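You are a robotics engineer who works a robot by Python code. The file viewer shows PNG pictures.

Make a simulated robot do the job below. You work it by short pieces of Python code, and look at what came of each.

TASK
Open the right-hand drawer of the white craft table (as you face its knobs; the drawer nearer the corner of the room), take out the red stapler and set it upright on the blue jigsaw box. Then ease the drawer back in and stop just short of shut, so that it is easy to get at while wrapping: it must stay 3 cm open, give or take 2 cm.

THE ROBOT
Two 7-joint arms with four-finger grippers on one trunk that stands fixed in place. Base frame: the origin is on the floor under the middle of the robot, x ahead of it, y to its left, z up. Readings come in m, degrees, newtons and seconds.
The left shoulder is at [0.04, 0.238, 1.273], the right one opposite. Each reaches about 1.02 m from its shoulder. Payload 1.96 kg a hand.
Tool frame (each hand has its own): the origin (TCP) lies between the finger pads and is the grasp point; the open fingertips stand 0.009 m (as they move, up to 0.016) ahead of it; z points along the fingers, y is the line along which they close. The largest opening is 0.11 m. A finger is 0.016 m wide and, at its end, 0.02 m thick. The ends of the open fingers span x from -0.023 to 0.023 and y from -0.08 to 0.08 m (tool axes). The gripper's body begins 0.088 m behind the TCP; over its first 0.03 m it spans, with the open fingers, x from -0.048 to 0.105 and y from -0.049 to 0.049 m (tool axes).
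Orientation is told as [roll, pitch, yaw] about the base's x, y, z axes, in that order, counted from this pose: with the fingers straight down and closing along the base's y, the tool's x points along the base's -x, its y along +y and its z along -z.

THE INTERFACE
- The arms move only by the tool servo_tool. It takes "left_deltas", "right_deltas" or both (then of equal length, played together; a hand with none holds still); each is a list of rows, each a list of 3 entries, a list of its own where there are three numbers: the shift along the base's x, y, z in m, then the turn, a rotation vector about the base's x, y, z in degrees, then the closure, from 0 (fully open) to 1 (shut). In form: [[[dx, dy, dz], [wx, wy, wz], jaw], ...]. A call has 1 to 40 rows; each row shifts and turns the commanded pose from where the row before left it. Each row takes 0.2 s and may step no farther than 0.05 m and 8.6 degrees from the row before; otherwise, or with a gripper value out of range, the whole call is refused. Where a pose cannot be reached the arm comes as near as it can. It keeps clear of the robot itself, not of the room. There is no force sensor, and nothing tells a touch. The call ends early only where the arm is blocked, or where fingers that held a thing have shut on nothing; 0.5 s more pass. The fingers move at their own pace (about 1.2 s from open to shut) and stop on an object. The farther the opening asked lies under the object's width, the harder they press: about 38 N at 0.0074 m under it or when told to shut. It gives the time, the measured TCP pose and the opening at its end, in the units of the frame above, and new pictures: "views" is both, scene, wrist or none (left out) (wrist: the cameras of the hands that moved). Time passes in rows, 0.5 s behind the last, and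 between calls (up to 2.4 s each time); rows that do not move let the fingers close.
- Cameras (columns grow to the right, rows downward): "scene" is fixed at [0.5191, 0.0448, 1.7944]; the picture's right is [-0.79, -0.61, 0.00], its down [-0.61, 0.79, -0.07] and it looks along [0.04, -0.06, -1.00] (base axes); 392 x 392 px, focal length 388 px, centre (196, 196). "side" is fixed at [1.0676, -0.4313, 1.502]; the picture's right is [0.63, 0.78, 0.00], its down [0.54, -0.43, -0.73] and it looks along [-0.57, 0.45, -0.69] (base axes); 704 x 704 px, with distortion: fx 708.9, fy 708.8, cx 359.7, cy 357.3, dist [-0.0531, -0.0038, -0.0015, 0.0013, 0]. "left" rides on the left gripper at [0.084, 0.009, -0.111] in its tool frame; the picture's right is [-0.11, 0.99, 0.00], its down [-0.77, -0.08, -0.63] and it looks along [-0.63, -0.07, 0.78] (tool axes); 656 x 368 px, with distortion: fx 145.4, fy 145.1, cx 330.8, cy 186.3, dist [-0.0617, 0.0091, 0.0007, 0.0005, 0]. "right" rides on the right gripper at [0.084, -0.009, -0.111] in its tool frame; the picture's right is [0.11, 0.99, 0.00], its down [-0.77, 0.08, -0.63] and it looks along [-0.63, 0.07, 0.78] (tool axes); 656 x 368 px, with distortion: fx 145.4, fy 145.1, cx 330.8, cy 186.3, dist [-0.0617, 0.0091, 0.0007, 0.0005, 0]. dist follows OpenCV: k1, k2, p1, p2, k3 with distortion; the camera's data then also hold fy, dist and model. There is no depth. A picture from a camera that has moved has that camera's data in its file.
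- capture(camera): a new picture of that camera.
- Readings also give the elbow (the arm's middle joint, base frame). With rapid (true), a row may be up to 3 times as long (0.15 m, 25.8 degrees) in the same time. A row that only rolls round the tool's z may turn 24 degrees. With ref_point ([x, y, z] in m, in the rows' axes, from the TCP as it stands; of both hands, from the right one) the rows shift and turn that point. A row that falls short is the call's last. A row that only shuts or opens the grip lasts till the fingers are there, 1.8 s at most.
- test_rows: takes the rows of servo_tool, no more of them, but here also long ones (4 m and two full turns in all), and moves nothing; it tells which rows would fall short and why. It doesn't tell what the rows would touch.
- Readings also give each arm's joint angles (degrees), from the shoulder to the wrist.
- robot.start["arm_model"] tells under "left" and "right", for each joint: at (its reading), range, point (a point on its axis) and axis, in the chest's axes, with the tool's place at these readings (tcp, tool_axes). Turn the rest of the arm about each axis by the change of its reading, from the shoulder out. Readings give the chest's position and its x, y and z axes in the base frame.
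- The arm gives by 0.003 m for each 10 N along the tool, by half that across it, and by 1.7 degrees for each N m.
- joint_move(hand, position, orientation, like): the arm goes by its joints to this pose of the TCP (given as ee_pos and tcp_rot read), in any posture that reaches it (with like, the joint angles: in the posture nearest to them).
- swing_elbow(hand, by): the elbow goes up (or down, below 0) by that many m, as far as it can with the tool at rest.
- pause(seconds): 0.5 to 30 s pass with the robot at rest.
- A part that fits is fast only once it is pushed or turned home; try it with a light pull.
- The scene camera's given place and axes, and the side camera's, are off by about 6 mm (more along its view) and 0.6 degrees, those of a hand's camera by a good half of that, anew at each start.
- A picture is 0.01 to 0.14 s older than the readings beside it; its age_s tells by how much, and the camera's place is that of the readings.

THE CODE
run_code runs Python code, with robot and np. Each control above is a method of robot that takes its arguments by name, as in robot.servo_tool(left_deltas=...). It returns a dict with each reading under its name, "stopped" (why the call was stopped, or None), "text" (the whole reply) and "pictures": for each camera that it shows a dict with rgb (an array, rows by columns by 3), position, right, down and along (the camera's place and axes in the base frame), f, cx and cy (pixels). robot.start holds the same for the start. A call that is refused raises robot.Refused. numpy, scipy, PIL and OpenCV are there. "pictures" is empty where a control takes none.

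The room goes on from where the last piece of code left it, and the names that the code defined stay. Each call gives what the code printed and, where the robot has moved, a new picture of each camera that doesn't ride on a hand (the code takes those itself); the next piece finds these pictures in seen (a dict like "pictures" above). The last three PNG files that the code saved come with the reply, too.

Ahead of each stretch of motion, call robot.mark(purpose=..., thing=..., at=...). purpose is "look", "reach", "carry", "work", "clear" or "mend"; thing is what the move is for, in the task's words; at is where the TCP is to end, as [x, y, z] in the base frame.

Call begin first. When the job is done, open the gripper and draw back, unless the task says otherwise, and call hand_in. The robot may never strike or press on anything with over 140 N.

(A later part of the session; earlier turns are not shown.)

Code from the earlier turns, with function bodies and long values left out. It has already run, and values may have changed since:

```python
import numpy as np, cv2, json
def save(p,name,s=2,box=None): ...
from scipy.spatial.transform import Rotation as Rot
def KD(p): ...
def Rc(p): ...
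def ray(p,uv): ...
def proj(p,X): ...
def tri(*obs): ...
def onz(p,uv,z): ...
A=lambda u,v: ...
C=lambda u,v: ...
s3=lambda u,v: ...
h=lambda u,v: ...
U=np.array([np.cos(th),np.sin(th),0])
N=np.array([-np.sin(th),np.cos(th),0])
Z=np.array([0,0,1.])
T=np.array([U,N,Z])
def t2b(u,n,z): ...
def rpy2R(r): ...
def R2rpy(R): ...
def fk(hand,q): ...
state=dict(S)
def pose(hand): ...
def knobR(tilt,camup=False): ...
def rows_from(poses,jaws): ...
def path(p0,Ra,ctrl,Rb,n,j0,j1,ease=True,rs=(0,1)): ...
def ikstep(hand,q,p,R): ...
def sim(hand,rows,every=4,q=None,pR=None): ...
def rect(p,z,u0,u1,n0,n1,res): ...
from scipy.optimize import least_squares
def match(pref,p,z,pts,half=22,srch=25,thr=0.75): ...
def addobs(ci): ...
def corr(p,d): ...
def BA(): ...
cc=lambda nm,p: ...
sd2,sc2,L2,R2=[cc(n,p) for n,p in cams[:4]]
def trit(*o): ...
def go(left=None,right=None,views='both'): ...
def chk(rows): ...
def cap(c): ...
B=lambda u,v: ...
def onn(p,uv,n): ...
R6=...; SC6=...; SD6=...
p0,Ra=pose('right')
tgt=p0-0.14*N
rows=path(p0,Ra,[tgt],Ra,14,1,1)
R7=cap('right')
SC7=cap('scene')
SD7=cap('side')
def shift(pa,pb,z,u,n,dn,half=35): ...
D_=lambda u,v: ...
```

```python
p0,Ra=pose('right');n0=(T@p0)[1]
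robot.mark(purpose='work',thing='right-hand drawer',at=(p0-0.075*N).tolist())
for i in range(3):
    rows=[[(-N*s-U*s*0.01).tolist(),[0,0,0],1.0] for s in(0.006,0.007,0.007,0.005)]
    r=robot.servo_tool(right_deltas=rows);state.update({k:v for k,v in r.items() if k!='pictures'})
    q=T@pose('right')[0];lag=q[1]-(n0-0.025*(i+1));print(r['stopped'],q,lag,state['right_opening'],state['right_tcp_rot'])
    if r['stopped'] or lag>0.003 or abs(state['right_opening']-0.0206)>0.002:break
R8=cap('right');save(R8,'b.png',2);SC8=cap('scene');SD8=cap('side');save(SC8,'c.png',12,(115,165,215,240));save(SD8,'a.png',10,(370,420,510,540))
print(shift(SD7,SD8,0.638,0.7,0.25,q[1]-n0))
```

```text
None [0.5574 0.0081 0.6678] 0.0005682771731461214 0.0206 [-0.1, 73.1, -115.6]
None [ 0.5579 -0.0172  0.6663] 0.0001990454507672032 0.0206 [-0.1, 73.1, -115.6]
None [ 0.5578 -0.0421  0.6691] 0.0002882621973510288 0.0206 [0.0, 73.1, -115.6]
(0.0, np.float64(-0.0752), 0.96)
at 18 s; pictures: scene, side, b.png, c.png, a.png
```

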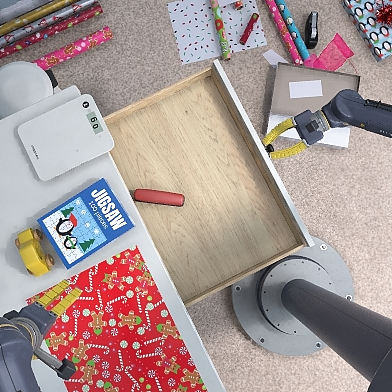

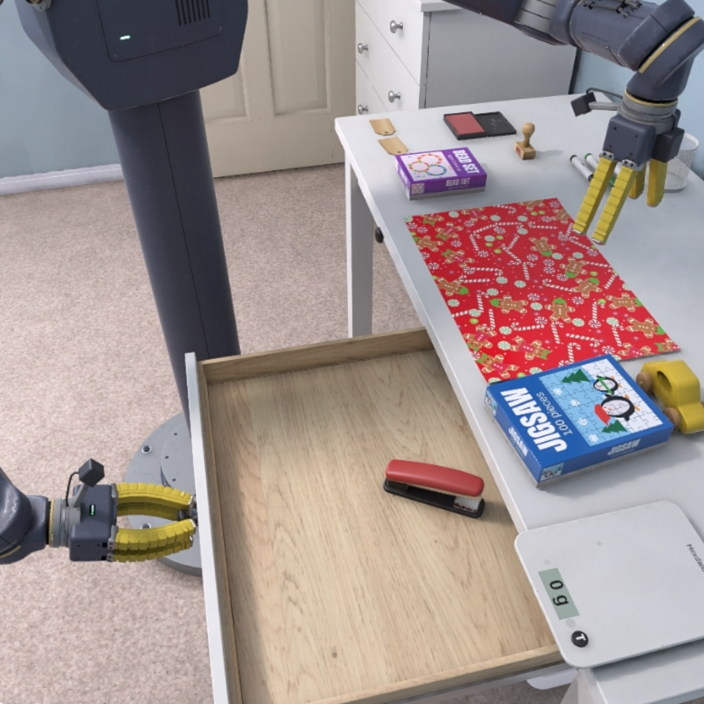

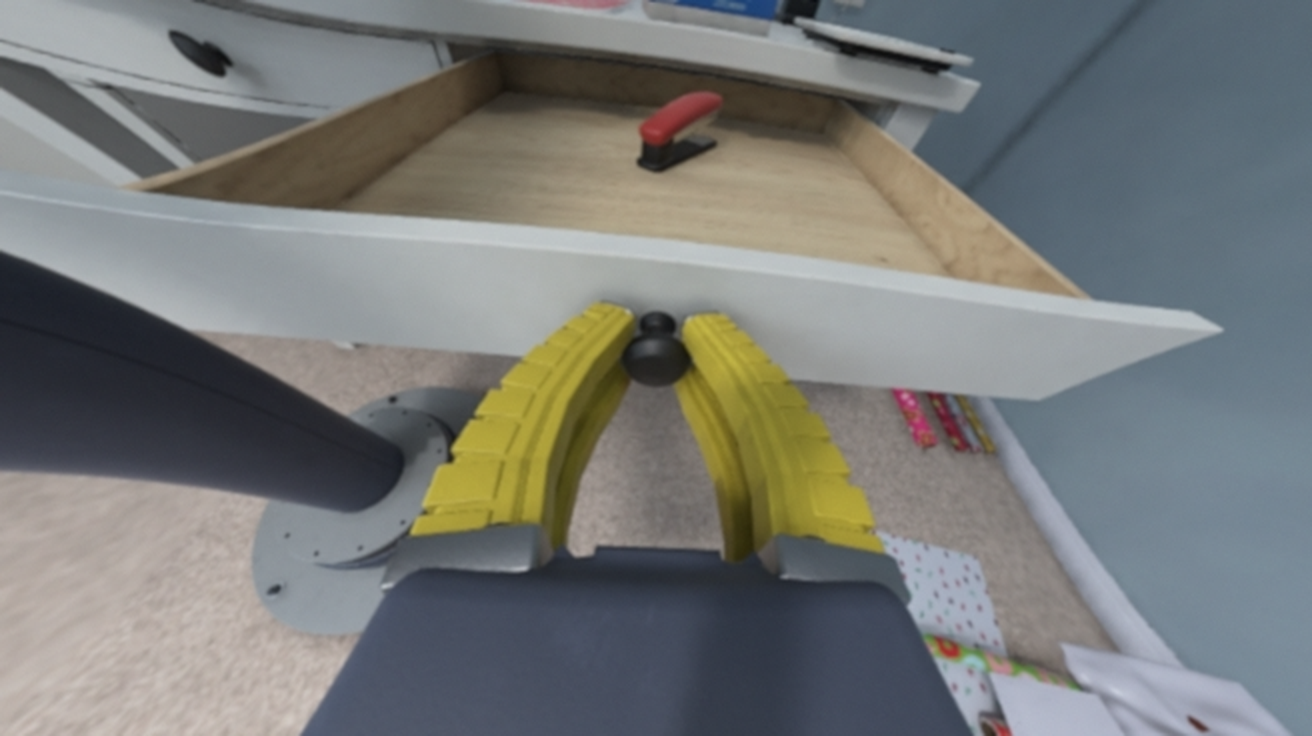

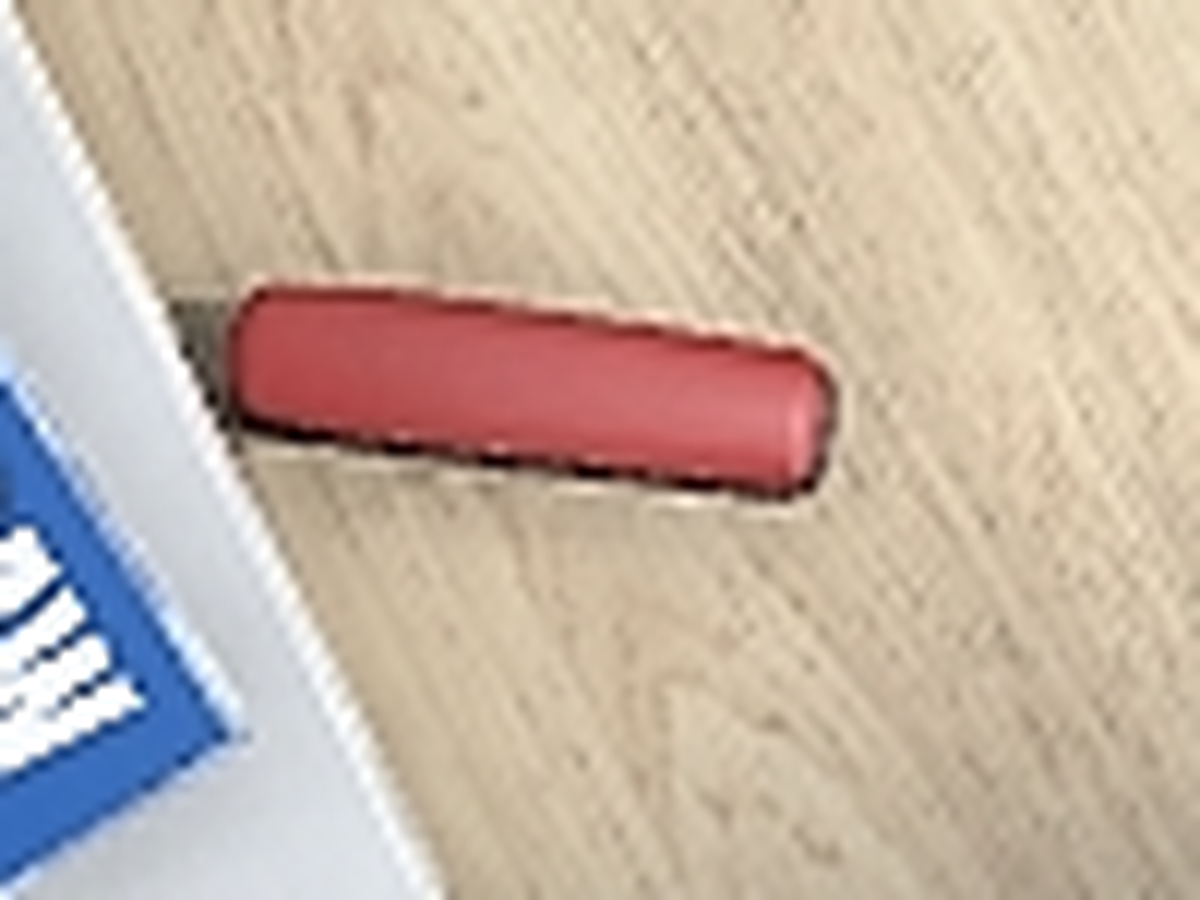

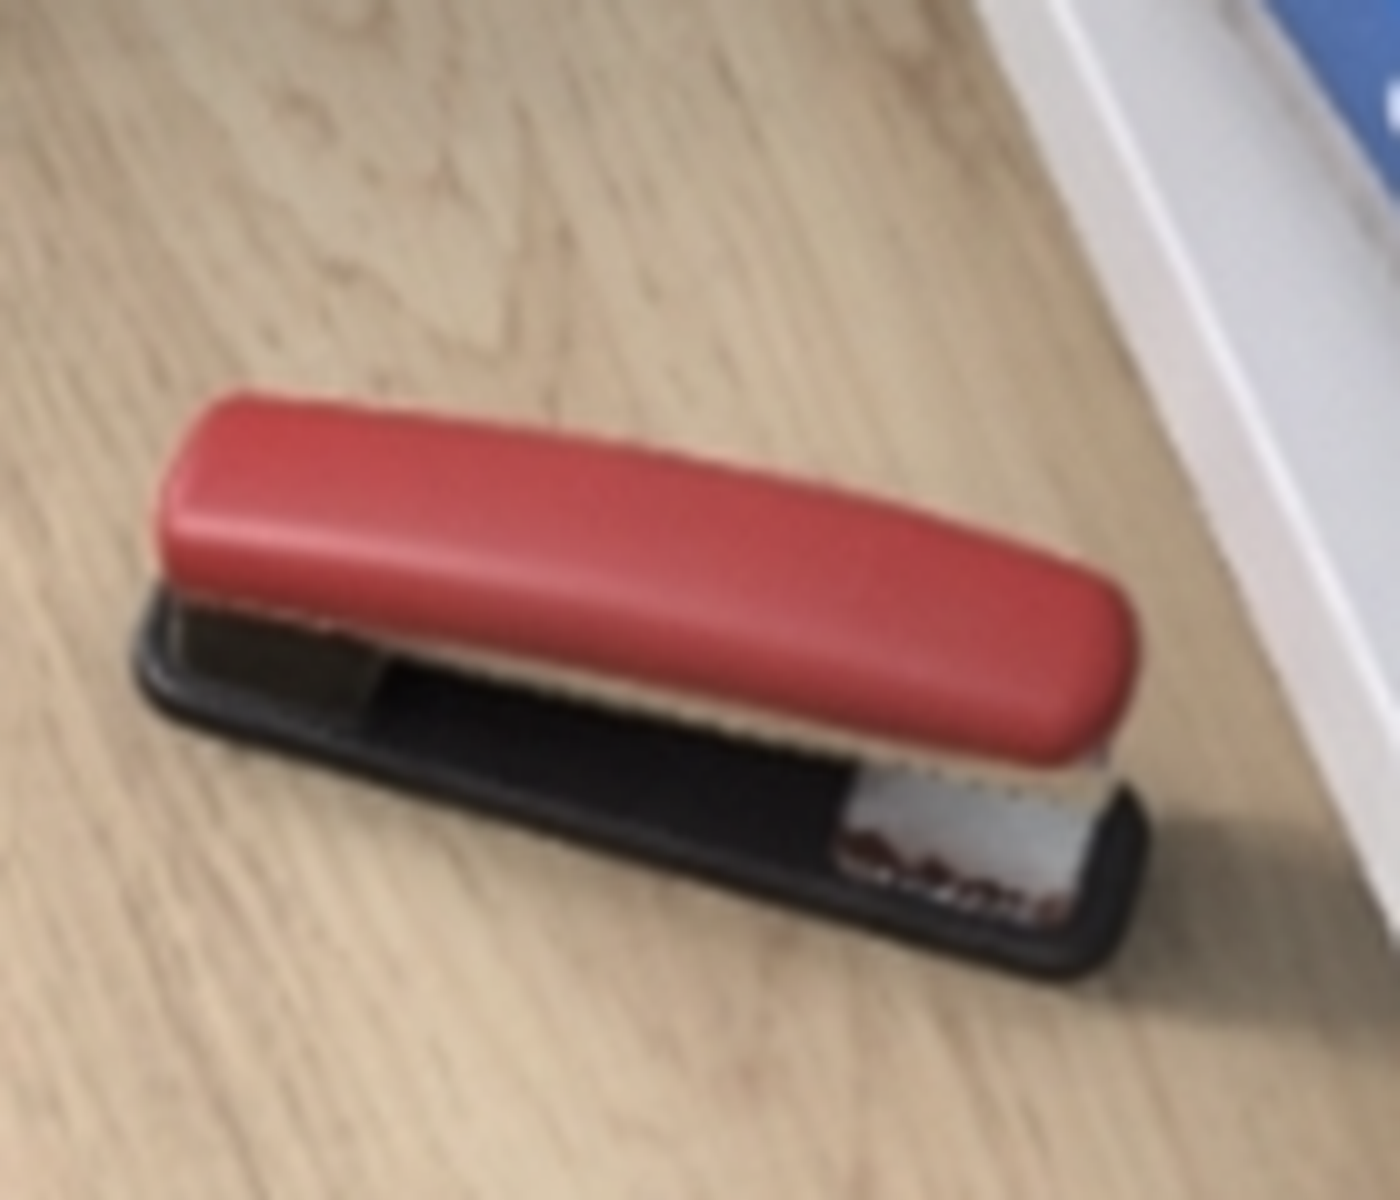

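```python
E=lambda u,v:(370+u/10,420+v/10);F=lambda u,v:(115+u/12,165+v/12)
for z in(0.632,0.636,0.640):print(z,[shift(SD8,SC8,z,u,n,0) for u,n in((0.7,0.25),(0.5,0.15),(0.75,0.12))])
zf=0.636
print('base side edge',T@onz(SD8,E(190,728),zf),T@onz(SD8,E(1040,981),zf))
print('base other edge',T@onz(SC8,F(780,500),zf+.005),T@onz(SC8,F(265,435),zf+.005))
print('ends',T@onz(SC8,F(833,428),zf+.005),T@onz(SC8,F(230,355),0.685))
print('red back',trit((SC8,F(810,425)),(SD8,E(185,480)),(R8,D_(550,470))))
print('red nose',trit((SC8,F(232,355)),(SD8,E(1130,680))))
for a,b in(((780,348),(765,482)),((540,311),(525,452)),((300,286),(290,422))):print(T@onz(SC8,F(*a),.68),T@onz(SC8,F(*b),.68))
a0=(onz(SC8,F(780,348),.675)+onz(SC8,F(765,482),.675))/2;a1=(onz(SC8,F(300,286),.688)+onz(SC8,F(290,422),.688))/2
ax=a1-a0;ax[2]=0;ax/=np.linalg.norm(ax);print('axis yaw',np.degrees(np.arctan2(ax[1],ax[0])))
d=onz(SD8,E(1040,981),zf)-onz(SD8,E(190,728),zf);print(np.degrees(np.arctan2(d[1],d[0])))
ay=np.cross(Z,ax);cen=(onz(SC8,F(833,428),zf+.005)+onz(SC8,F(230,355),0.685))/2;print('centre',cen,T@cen)
def onside(p,uv,off):
    o,d=ray(p,uv);X=o+d*((cen@ay+off)-o@ay)/(d@ay);return np.array([(X-cen)@ax,X[2]])
print('red lower edge',[onside(SD8,E(*q),-0.017) for q in((190,595),(600,672),(1030,768))])
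print('red shoulder',[onside(SD8,E(*q),-0.013) for q in((190,525),(600,592),(1030,700))])
print('far shoulder',[onside(SD8,E(*q),0.014) for q in((240,392),(660,450),(1080,562))])
print('base',[onside(SD8,E(*q),-0.018) for q in((190,728),(1040,981))])
```

```text
0.632 [(0.0025, 0.0, 0.81), (0.003, 0.0, 0.83), (0.0025, 0.0005, 0.87)]
0.636 [(-0.001, 0.0005, 0.82), (-0.0005, 0.0005, 0.83), (-0.0005, 0.001, 0.88)]
0.64 [(-0.0035, 0.0015, 0.82), (-0.0035, 0.0015, 0.84), (-0.0035, 0.0015, 0.88)]
base side edge [0.5567 0.2528 0.636 ] [0.6273 0.3601 0.636 ]
base other edge [0.5265 0.272  0.641 ] [0.5979 0.3787 0.641 ]
ends [0.5366 0.2524 0.641 ] [0.6132 0.3733 0.685 ]
red back (array([0.5375, 0.2566, 0.6735]), array([0.0007, 0.0022, 0.0019]))
red nose (array([0.6129, 0.3728, 0.6852]), array([0.0001, 0.0001]))
[0.5565 0.2555 0.68  ] [0.5294 0.273  0.68  ]
[0.5902 0.3029 0.68  ] [0.5615 0.321  0.68  ]
[0.6213 0.3516 0.68  ] [0.593 0.368 0.68 ]
axis yaw 30.948168787400466
31.056739598461803
centre [0.6536 0.0338 0.663 ] [0.5749 0.3129 0.663 ]
red lower edge [array([-0.0614,  0.6668]), array([-0.0004,  0.677 ]), array([0.0612, 0.6837])]
red shoulder [array([-0.063 ,  0.6777]), array([-0.0025,  0.6897]), array([0.0591, 0.6934])]
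far shoulder [array([-0.0644,  0.6757]), array([-0.0015,  0.6899]), array([0.0599, 0.6915])]
base [array([-0.0602,  0.6361]), array([0.0683, 0.6364])]
at 18 s; pictures: none, as the robot has not moved
```

```python
def downR(yaw,lean): return rpy2R([0,-lean,yaw])
RG=downR(31,14);print(RG[:,2],ax)
G=cen-0.007*ax;G[2]=0.680
preG=G-0.075*RG[:,2]
p0,Ra=pose('left')
rows=path(p0,Ra,[preG-0.25*RG[:,2],preG],RG,16,0,0.36);chk(rows)
pp=p0.copy()
for r_ in rows: pp=pp+r_[0];print(T@pp)
BOX=t2b(0.587,0.506,0.794+0.045);RP=downR(68,14)
up=G-0.03*N+0.2*Z
full=rows+path(preG,RG,[G],RG,3,.36,.36)+path(G,RG,[up],RG,6,1,1)+path(up,RG,[BOX],RP,10,1,1)
t=robot.test_rows(left_deltas=full);print(t['text']);sim('left',full,4)
if 'every row' in t['text']:
    robot.mark(purpose='reach',thing='red stapler',at=G.tolist())
    r=go(left=rows)
    L9=cap('left');save(L9,'a.png',2);SD9=cap('side');save(SD9,'b.png',6,(330,330,530,540));save(L9,'c.png',7,(250,70,420,260))
```

```text
[ 0.2074  0.1246 -0.9703] [0.8576 0.5143 0.    ]
16 max step 0.040970900308247966 2.4168586592177985
[0.4235 0.5831 0.9778]
[0.4326 0.5541 0.9782]
[0.4437 0.5194 0.9774]
[0.4562 0.4816 0.9745]
[0.4694 0.4432 0.9688]
[0.4829 0.4065 0.9597]
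[0.496  0.3732 0.9468]
[0.5084 0.3446 0.9301]
[0.5198 0.3217 0.9098]
[0.5298 0.3047 0.8866]
[0.5385 0.2936 0.8613]
[0.5457 0.2875 0.8352]
[0.5514 0.2857 0.8096]
[0.5559 0.2868 0.7862]
[0.559  0.2893 0.7667]
[0.561  0.2919 0.7528]
every row is in reach
3 [  67.   38.  -65.   97.  115. -126.  108.] 0.0 elbow [0.3834 0.4866 1.1401]
7 [  66.   23.  -72.   97.  105. -124.  128.] 0.0 elbow [0.4271 0.3846 1.1114]
11 [  58.   13.  -74.   86.   87. -117.  132.] 0.0 elbow [0.4178 0.3082 1.0499]
15 [  53.   10.  -75.   75.   72. -106.  127.] 0.0 elbow [0.3977 0.2797 1.0128]
19 [ 51.   7. -76.  65.  66. -96. 118.] 0.0 elbow [0.3892 0.2618 0.9994]
23 [  60.   10.  -72.   83.   86. -122.  138.] 0.0 elbow [0.4264 0.2813 1.0579]
27 [  61.   13.  -71.   80.   88. -122.  142.] 0.0 elbow [0.4301 0.3038 1.0706]
31 [  62.   16.  -67.   67.   85. -117.  142.] 0.0 elbow [0.4284 0.3294 1.0775]
34 [  63.   16.  -65.   57.   82. -112.  140.] 0.0 elbow [0.4324 0.3289 1.0854]
stopped: None
time_s: 21.8
left_ee_pos: [0.6327, 0.0205, 0.7516]
left_tcp_rot: [0.0, -13.8, 30.9]
left_opening: 0.0714
left_joint angles: [53.1, 9.5, -75.7, 74.4, 72.6, -105.4, 126.3]
left_elbow: [0.398, 0.2831, 1.0128]
right_ee_pos: [0.4847, -0.2791, 0.6691]
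right_tcp_rot: [0.0, 73.1, -115.6]
right_opening: 0.0206
right_joint angles: [4.6, 37.5, -27.0, 69.6, 146.7, -61.7, 84.2]
right_elbow: [0.0997, -0.4947, 0.9156]
left joints allow a turn about the tool's z of: [300.0, -70.0]
chest position: [0.0011, -0.0003, 1.2731]
chest axes: [[1.0, 0.0, -0.0003], [0.0, 1.0, 0.0001], [0.0003, -0.0001, 1.0]]
left table coords [0.5617 0.2919 0.7516]
right table coords [ 0.5577 -0.0423  0.6691]
at 22 s; pictures: scene, side, a.png, b.png, c.png
```

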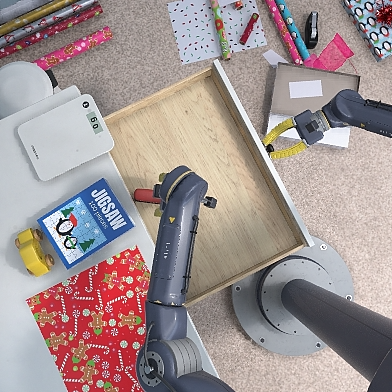

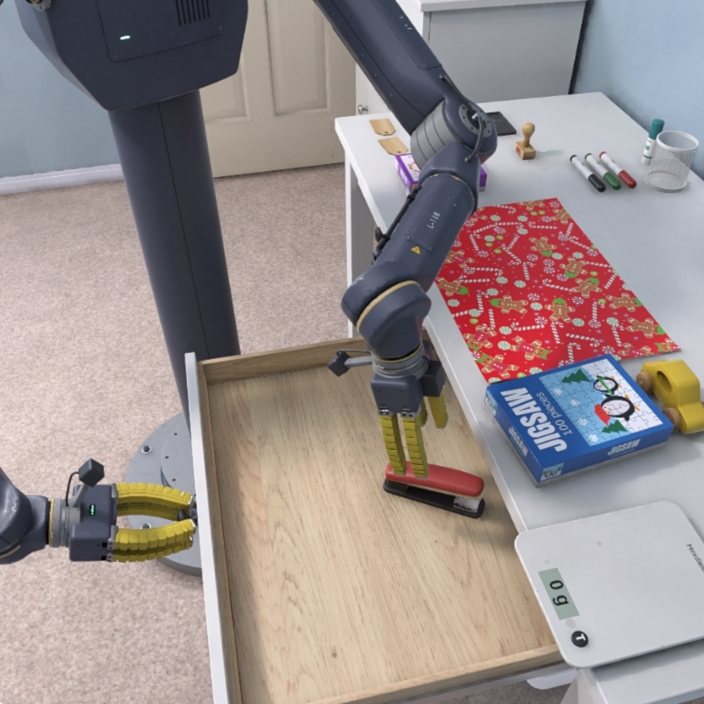

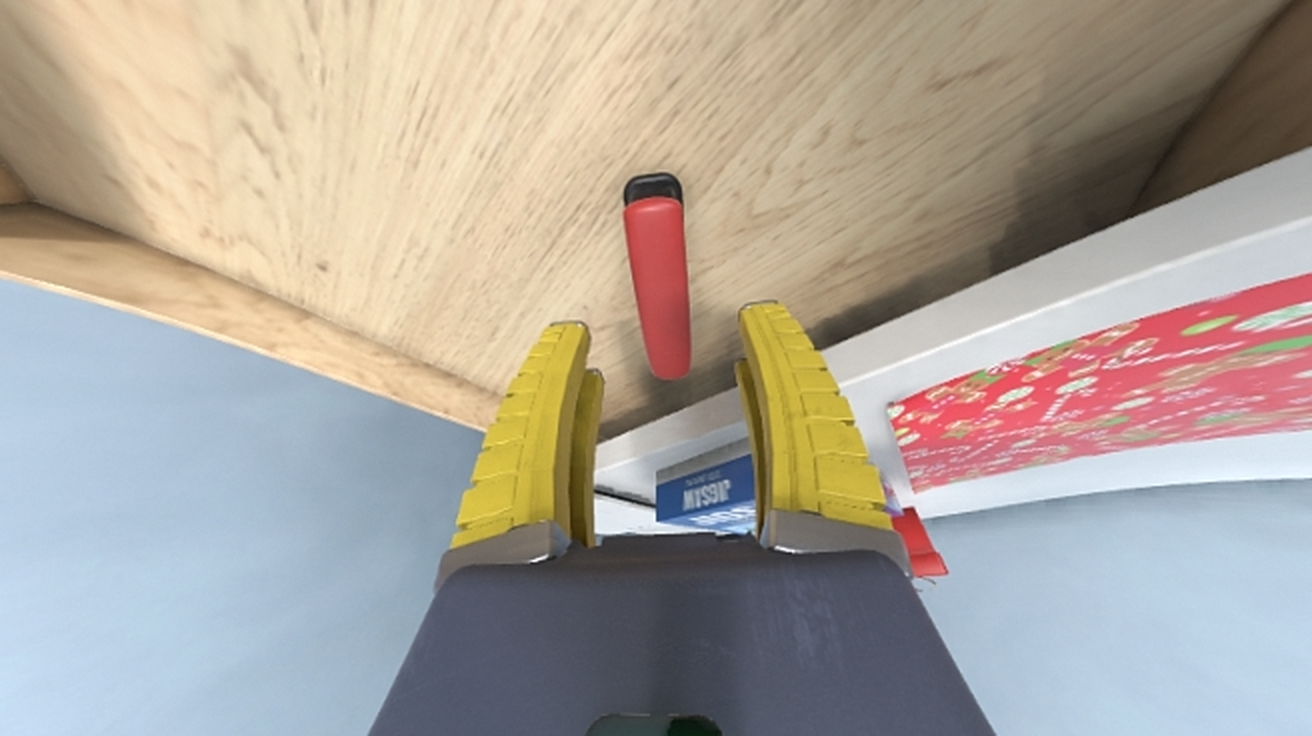

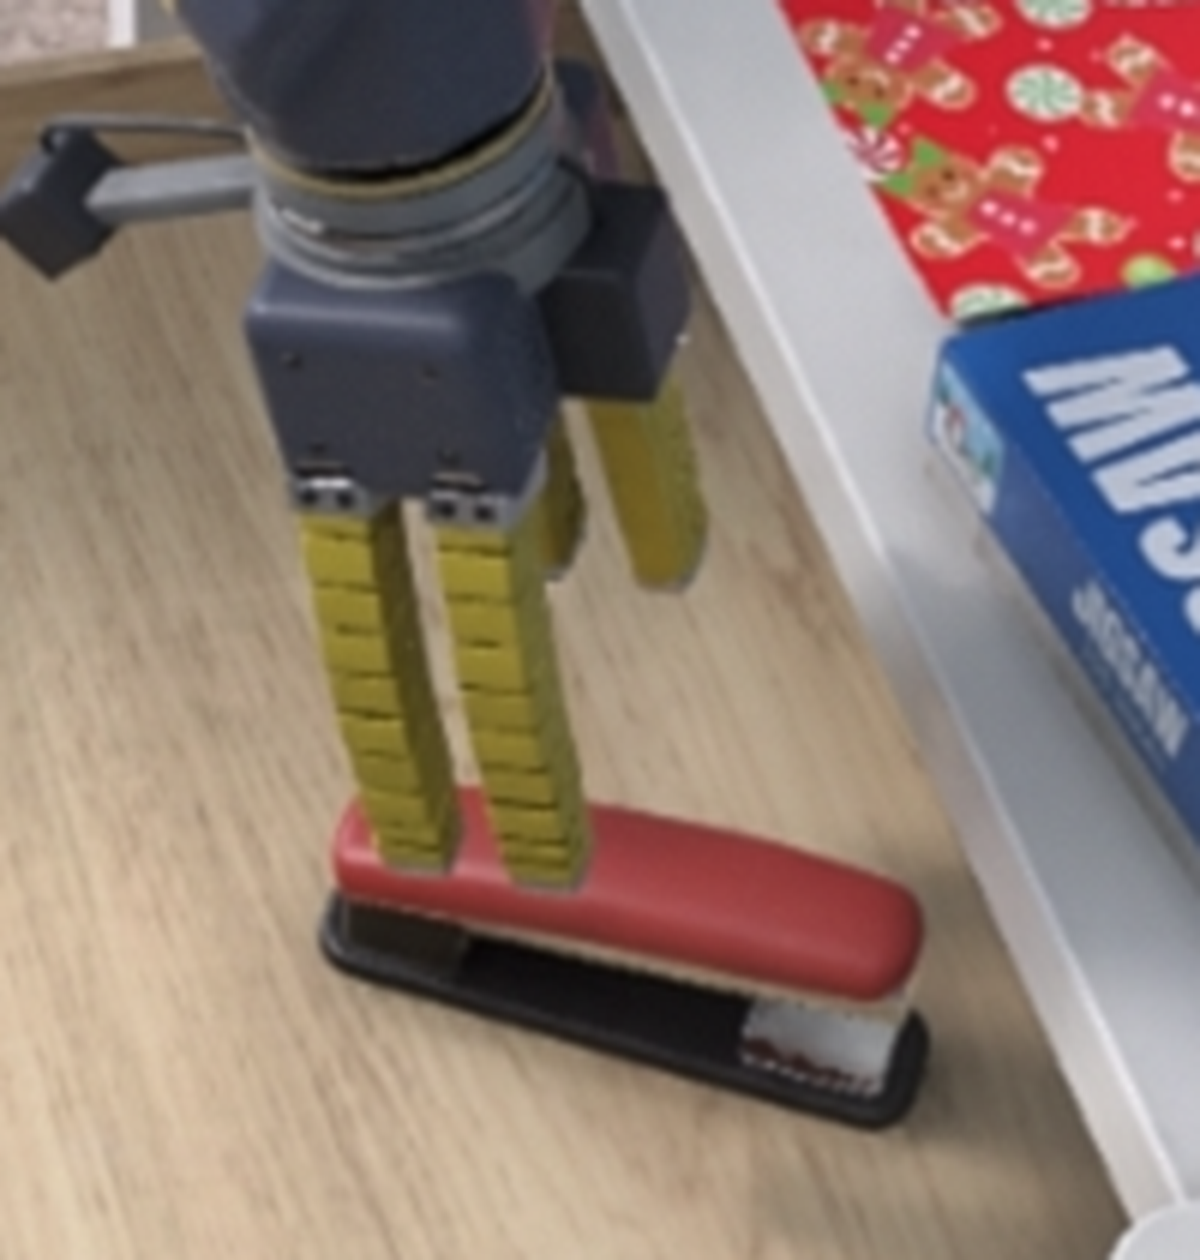

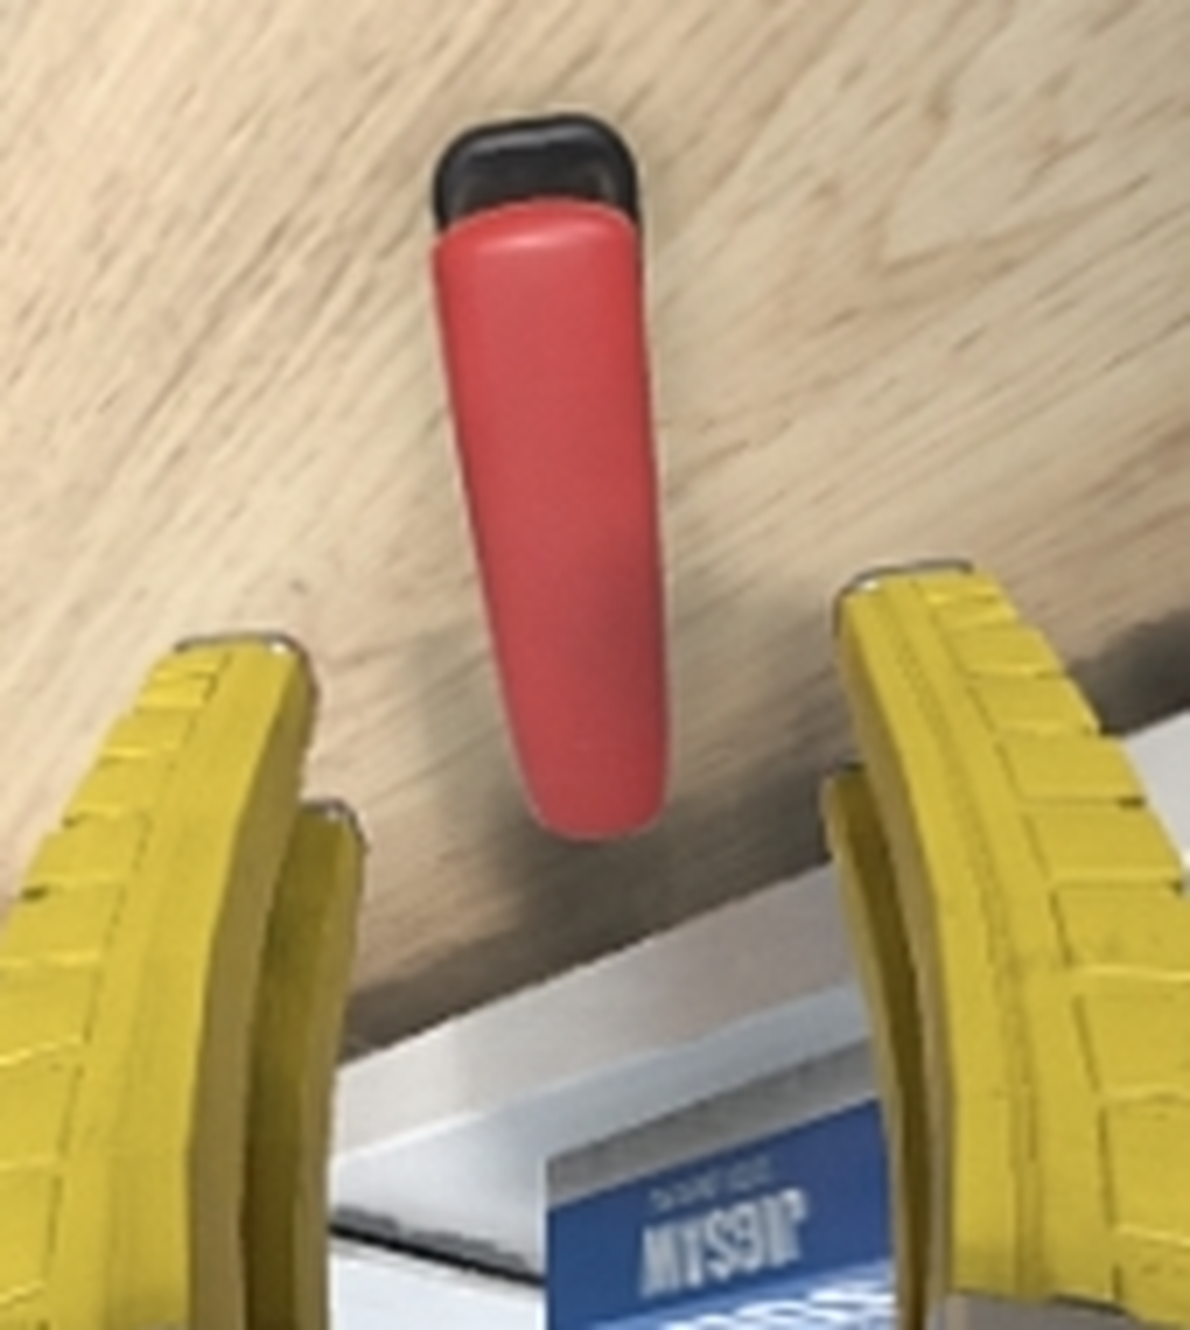

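```python
H=lambda u,v:(250+u/7,70+v/7)
sa=lambda X:np.array([(X-cen)@ax,(X-cen)@ay,X[2]])
print(sa(onz(L9,H(534,115),0.637)),sa(onz(L9,H(595,840),0.69)))
print(sa(onz(L9,H(434,262),.67)),sa(onz(L9,H(640,245),.67)),sa(onz(L9,H(466,490),.68)),sa(onz(L9,H(658,472),.68)),sa(onz(L9,H(510,740),.686)),sa(onz(L9,H(669,725),.686)))
p,R=pose('left');print('tcp',sa(p))
def intool(pic,uv,z):
    o,d=ray(pic,uv);o=R.T@(o-p);d=R.T@d;return o+d*(z-o[2])/d[2]
print([intool(L9,H(*q),0.012) for q in((319,680),(835,620),(367,840),(822,790))])
print('knot',trit((L9,h(322,266)),(SD8,(334,655))))
```

```text
[-0.0733  0.0025  0.637 ] [ 0.0756 -0.0012  0.69  ]
[-0.0638 -0.0155  0.67  ] [-0.0626  0.0186  0.67  ] [-0.026  -0.0166  0.68  ] [-0.0255  0.0193  0.68  ] [ 0.0386 -0.0178  0.686 ] [0.0382 0.0192 0.686 ]
tcp [-0.0248 -0.0006  0.7516]
[array([ 0.0138, -0.034 ,  0.012 ]), array([0.0158, 0.0407, 0.012 ]), array([-0.0173, -0.034 ,  0.012 ]), array([-0.0147,  0.0404,  0.012 ])]
knot (array([0.7773, 0.1239, 0.6354]), array([0.0005, 0.0005]))
at 22 s; pictures: none, as the robot has not moved
```

```python
G=cen-0.007*ax-0.0007*ay;G[2]=0.680
p0,Ra=pose('left')
rows=path(p0,Ra,[G],RG,7,0.36,0.48);chk(rows)
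rows+=[[[0,0,0],[0,0,0],1.0]]
r=go(left=rows)
L10=cap('left');save(L10,'a.png',2);SD10=cap('side');save(SD10,'b.png',10,(370,420,510,540));R10=cap('right');save(R10,'c.png',10,(270,20,400,110))
GP,GR=pose('left')
```

```text
7 max step 0.013893796213552648 0.04211369582482908
stopped: None
time_s: 25.2
left_ee_pos: [0.6487, 0.0306, 0.6807]
left_tcp_rot: [0.2, -14.1, 30.8]
left_opening: 0.0269
left_joint angles: [50.1, 6.4, -76.3, 61.1, 64.1, -92.0, 115.6]
left_elbow: [0.3854, 0.2538, 0.9925]
right_ee_pos: [0.4846, -0.2792, 0.6691]
right_tcp_rot: [0.0, 73.1, -115.6]
right_opening: 0.0206
right_joint angles: [4.6, 37.5, -27.0, 69.6, 146.7, -61.6, 84.2]
right_elbow: [0.0997, -0.4947, 0.9156]
left joints allow a turn about the tool's z of: [290.0, -60.0]
chest position: [0.0011, -0.0002, 1.2731]
chest axes: [[1.0, 0.0, -0.0003], [0.0, 1.0, 0.0], [0.0003, 0.0, 1.0]]
left table coords [0.5718 0.3079 0.6807]
right table coords [ 0.5577 -0.0424  0.6691]
at 25 s; pictures: scene, side, a.png, b.png, c.png
```

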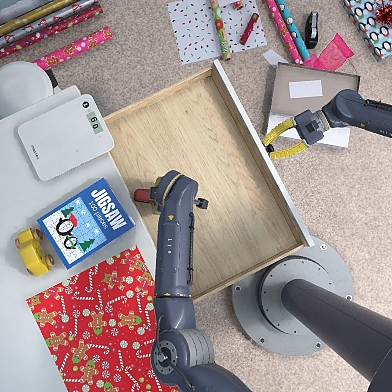

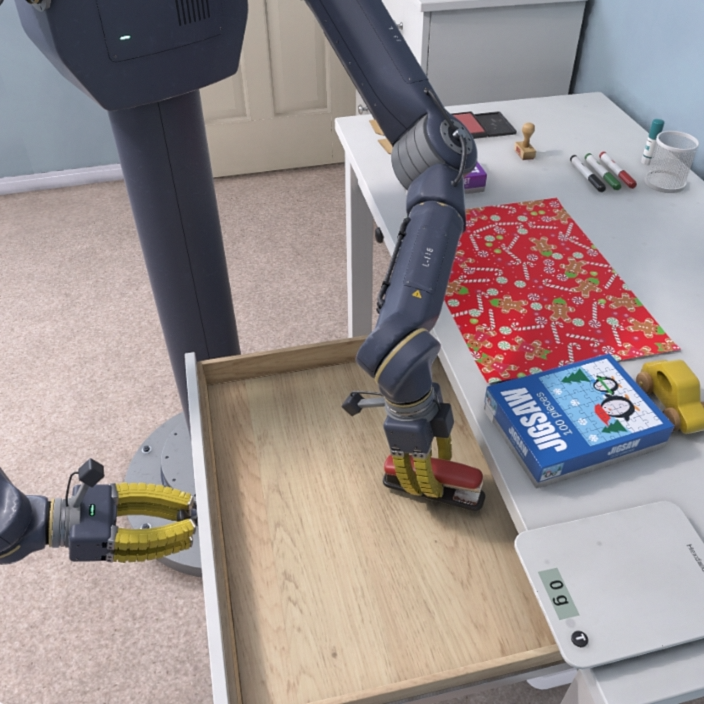

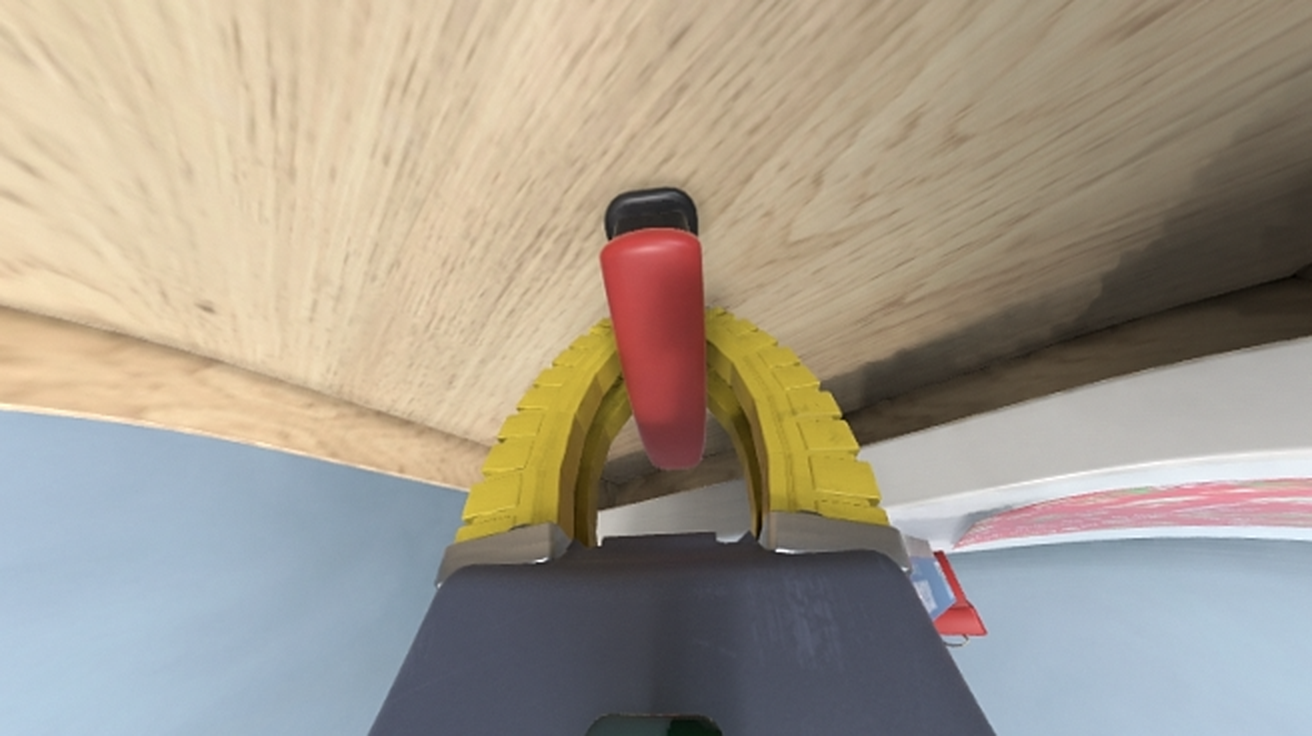

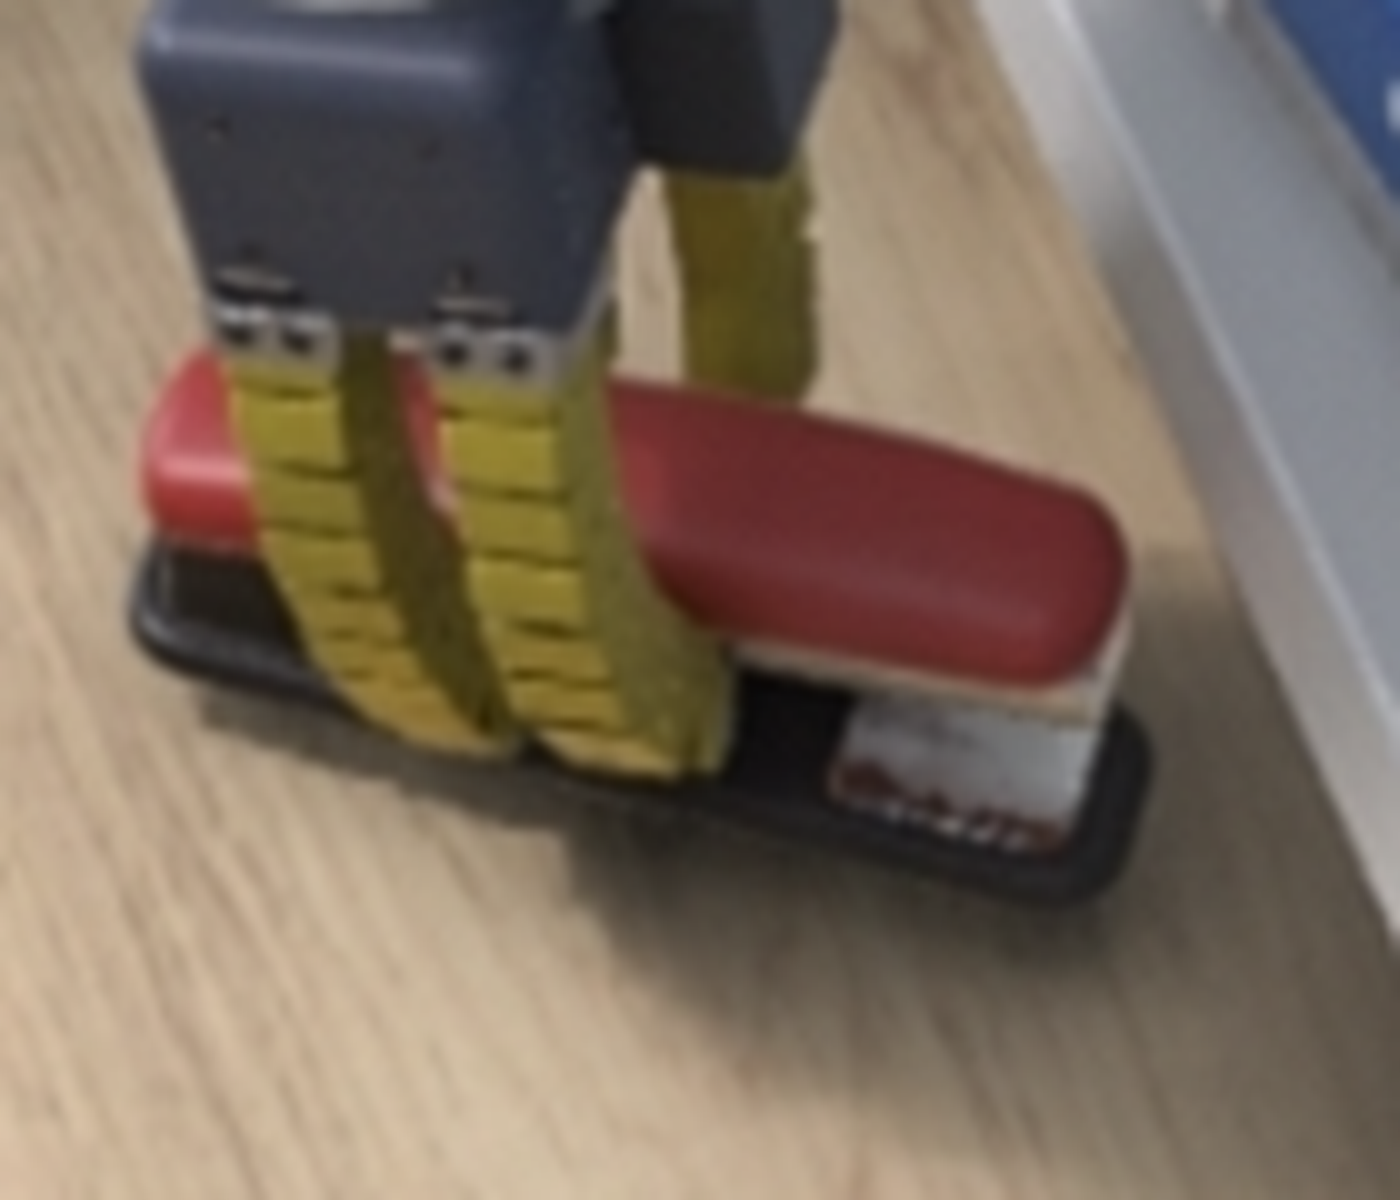

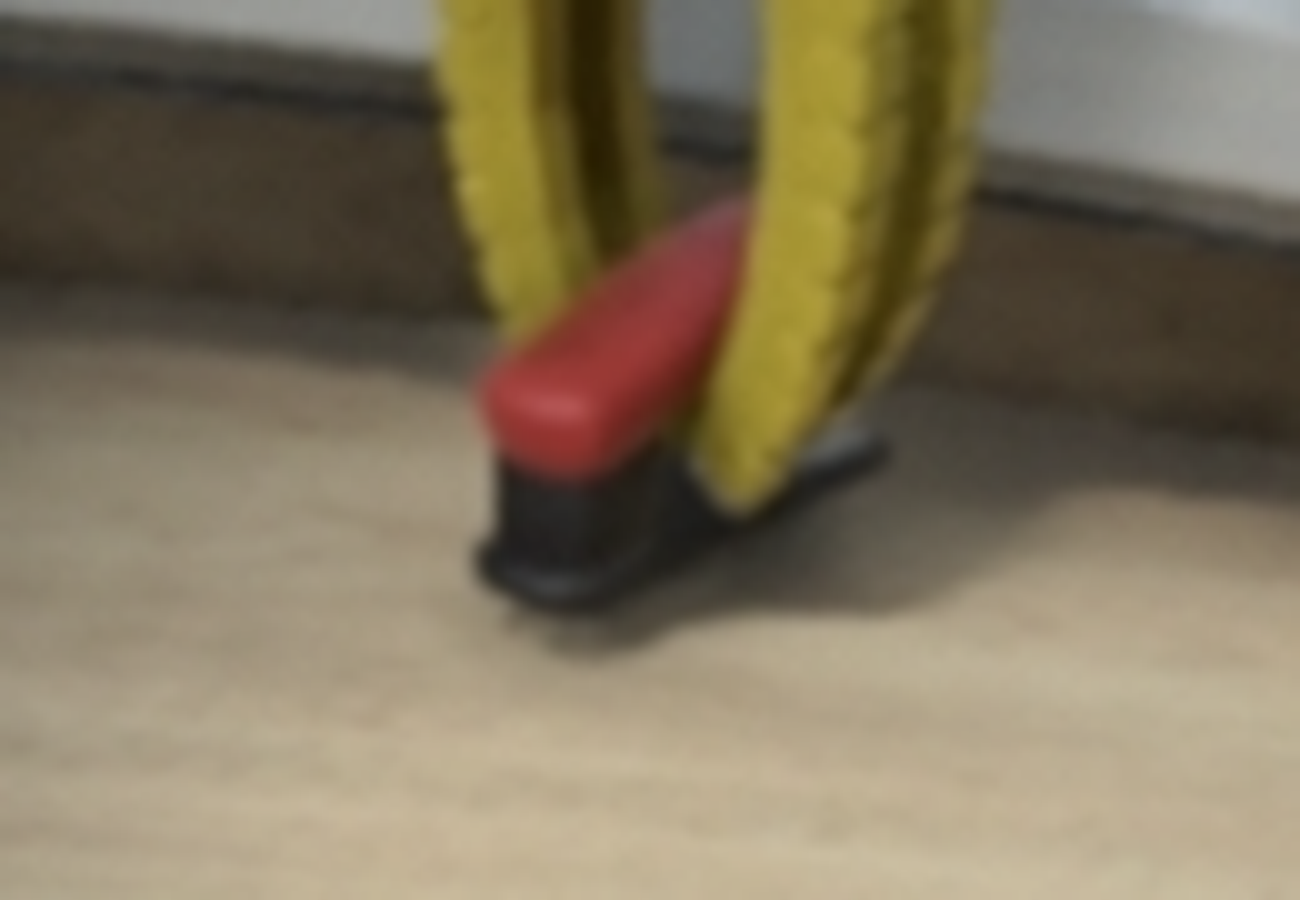

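```python
def track(pa,pb,uv,half=6,s=14,k=8):
    def patch(p,hh):
        xs=np.arange(-hh,hh+1e-6,1/k);mx,my=np.meshgrid(uv[0]-.5+xs,uv[1]-.5+xs)
        return cv2.remap(np.array(p['rgb']).astype(np.float32),mx.astype(np.float32),my.astype(np.float32),cv2.INTER_CUBIC)
    m=cv2.matchTemplate(patch(pb,half+s),patch(pa,half),cv2.TM_CCOEFF_NORMED);_,mv,_,(x,y)=cv2.minMaxLoc(m)
    return np.array([uv[0]+x/k-s,uv[1]+y/k-s]),mv
sp=lambda a,b,z:np.r_[(cen+a*ax+b*ay)[:2],z]
feat=[(SD8,SD10,sp(-.068,-.015,.638),4),(SD8,SD10,sp(.07,-.015,.638),5),(SD8,SD10,sp(.066,.012,.69),5),(SD8,SD10,sp(.062,-.016,.684),5),(SD8,SD10,sp(-.066,-.014,.668),4),
      (R8,R10,sp(-.068,.015,.639),4),(R8,R10,sp(-.068,-.014,.637),4),(R8,R10,sp(-.067,0,.669),6),(R8,R10,sp(.072,-.015,.639),3)]
ob=[]
for pa,pb,X,hf in feat:
    uv=proj(pa,X)[0];w,mv=track(pa,pb,uv,hf);print(uv,w-uv,round(mv,2))
    if mv>0.8:ob.append((pb,X,w))
c0=sp(0,0,0.6355)
Bm=np.array([ax,ay,Z]).T
def mv_(x,X):return c0+Bm@x[:3]+Rot.from_rotvec(Bm@x[3:]).apply(X-c0)
# the hand camera: the same silhouette points before and after
for a_,b_,z in((H(534,115),h(650,187),.638),(H(595,840),h(677,470),.69),(H(540,198),h(653,228),.668)):ob.append((L10,onz(L9,a_,z),np.array(b_)))
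r_=least_squares(lambda x:np.concatenate([proj(p,mv_(x,X))[0]-w for p,X,w in ob]),np.zeros(6),loss='soft_l1',f_scale=0.5)
print(r_.x[:3],np.degrees(r_.x[3:]),r_.fun.round(1));HX=r_.x
```

```text
[384.644  488.9536] [-0.625 -5.25 ] 0.99
[475.7772 516.1666] [-1.25  -6.625] 0.88
[481.7492 479.1349] [-1.625 -8.25 ] 0.95
[473.7123 496.268 ] [-2.25 -8.25] 0.96
[386.6302 476.5077] [-0.875 -5.25 ] 0.95
[319.2845  83.2159] [-1.  -4.5] 0.97
[329.1863  88.1271] [ 0.375 -0.125] 0.99
[325.6062  70.2183] [-1.625 -5.   ] 0.99
[358.3986  73.9332] [ 0.5   -6.375] 0.98
[-0.0013  0.0018  0.0119] [-0.8845 -2.9933 -1.0392] [ 0.4 -0.1  1.3 -0.4  0.3  0.1  0.7 -0.  -0.3 -0.8 -0.3  0.2 -1.6 -4.3 -0.3  0.1  0.3 -0.3 -0.3  0.4 -2.7 -2.3 -0.2 -1. ]
at 25 s; pictures: none, as the robot has not moved
```

```python
ob2=[o for i,o in enumerate(ob) if i not in(6,10)]
r_=least_squares(lambda x:np.concatenate([proj(p,mv_(x,X))[0]-w for p,X,w in ob2]),np.zeros(6),loss='soft_l1',f_scale=0.5)
print(r_.x[:3],np.degrees(r_.x[3:]));HX=r_.x
from scipy.interpolate import CubicSpline
def spline(p0,Ra,way,Rb,n,j0,j1,rs=(0,1)):
    W=np.array([p0]+list(way));d=np.r_[0,np.cumsum(np.linalg.norm(np.diff(W,axis=0),axis=1))];cs=CubicSpline(d/d[-1],W,bc_type='natural')
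    rv=Rot.from_matrix(Rb@Ra.T).as_rotvec();ps=[];js=[]
    for i in range(n+1):
        s=i/n;s=0.25*s+0.75*(3*s*s-2*s**3);sr=np.clip((s-rs[0])/(rs[1]-rs[0]),0,1);sr=3*sr*sr-2*sr**3
        ps.append((cs(s),Rot.from_rotvec(rv*sr).as_matrix()@Ra));js.append(j0+(j1-j0)*i/n)
    return rows_from(ps,js[1:])
RP=downR(70,11.3)@Rot.from_rotvec([-0.5,0,0],degrees=True).as_matrix()
PL=t2b(0.588,0.5005,0.8277)
p0,Ra=pose('left')
way=[t2b(0.568,0.285,0.688),t2b(0.566,0.266,0.74),t2b(0.568,0.28,0.83),t2b(0.574,0.34,0.88),t2b(0.583,0.44,0.885),PL+0.022*Z]
rows=spline(p0,Ra,way,RP,24,1,1,rs=(0.25,0.95));chk(rows)
# clearance of the stapler's corners along the way
corn=np.array([GR.T@(mv_(HX,sp(a,b,z))-GP) for a in(-.072,.075) for b in(-.018,.018) for z in(.6355,.695)])
pp,RR=p0.copy(),Ra.copy()
for x in rows:
    pp=pp+x[0];RR=Rot.from_rotvec(x[1],degrees=True).as_matrix()@RR;Q=(pp+corn@RR.T)@T.T;print('nmax %.3f zmin %.3f zmax %.3f'%(Q[:,1].max(),Q[:,2].min(),Q[:,2].max()))
print(Q)
t=robot.test_rows(left_deltas=rows);print(t['text'])
if 'every row' in t['text']:
    robot.mark(purpose='carry',thing='red stapler',at=PL.tolist())
    r=go(left=rows)
    L11=cap('left');save(L11,'a.png',2);SD11=cap('side');save(SD11,'b.png',6,(470,280,700,500));R11=cap('right');save(R11,'c.png',8,(270,0,430,60));SC11=cap('scene')
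```

```text
[-0.0016  0.0017  0.012 ] [-0.6477 -2.7748 -1.1832]
24 max step 0.02481942951183434 4.749810524026844
nmax 0.378 zmin 0.645 zmax 0.712
nmax 0.370 zmin 0.647 zmax 0.714
nmax 0.360 zmin 0.652 zmax 0.719
nmax 0.352 zmin 0.662 zmax 0.729
nmax 0.346 zmin 0.678 zmax 0.745
nmax 0.343 zmin 0.698 zmax 0.765
nmax 0.342 zmin 0.720 zmax 0.787
nmax 0.342 zmin 0.743 zmax 0.810
nmax 0.346 zmin 0.765 zmax 0.832
nmax 0.354 zmin 0.786 zmax 0.852
nmax 0.368 zmin 0.806 zmax 0.871
nmax 0.386 zmin 0.823 zmax 0.888
nmax 0.407 zmin 0.837 zmax 0.902
nmax 0.429 zmin 0.848 zmax 0.911
nmax 0.452 zmin 0.855 zmax 0.917
nmax 0.474 zmin 0.857 zmax 0.919
nmax 0.494 zmin 0.857 zmax 0.918
nmax 0.513 zmin 0.853 zmax 0.913
nmax 0.530 zmin 0.847 zmax 0.907
nmax 0.545 zmin 0.839 zmax 0.899
nmax 0.557 zmin 0.832 zmax 0.891
nmax 0.567 zmin 0.825 zmax 0.885
nmax 0.574 zmin 0.820 zmax 0.879
nmax 0.579 zmin 0.816 zmax 0.876
[[0.6094 0.4326 0.8165]
 [0.609  0.4326 0.876 ]
 [0.5735 0.4297 0.8162]
 [0.5731 0.4297 0.8757]
 [0.5975 0.5791 0.8164]
 [0.5971 0.5791 0.8759]
 [0.5616 0.5762 0.8162]
 [0.5613 0.5762 0.8757]]
every row is in reach
stopped: None
time_s: 30.5
left_ee_pos: [0.7462, 0.1987, 0.8499]
left_tcp_rot: [0.4, -11.6, 70.0]
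left_opening: 0.0269
left_joint angles: [64.0, 15.9, -65.8, 56.7, 86.4, -113.2, 142.7]
left_elbow: [0.4336, 0.3297, 1.095]
right_ee_pos: [0.4846, -0.2794, 0.6691]
right_tcp_rot: [0.0, 73.1, -115.6]
right_opening: 0.0206
right_joint angles: [4.6, 37.5, -27.0, 69.6, 146.7, -61.6, 84.2]
right_elbow: [0.099, -0.493, 0.9173]
left joints allow a turn about the tool's z of: [310.0, -30.0]
chest position: [0.0011, -0.0003, 1.2731]
chest axes: [[1.0, 0.0, -0.0003], [0.0, 1.0, 0.0001], [0.0003, -0.0001, 1.0]]
left table coords [0.5871 0.5016 0.8499]
right table coords [ 0.5578 -0.0426  0.6691]
at 30 s; pictures: scene, side, a.png, b.png, c.png
```

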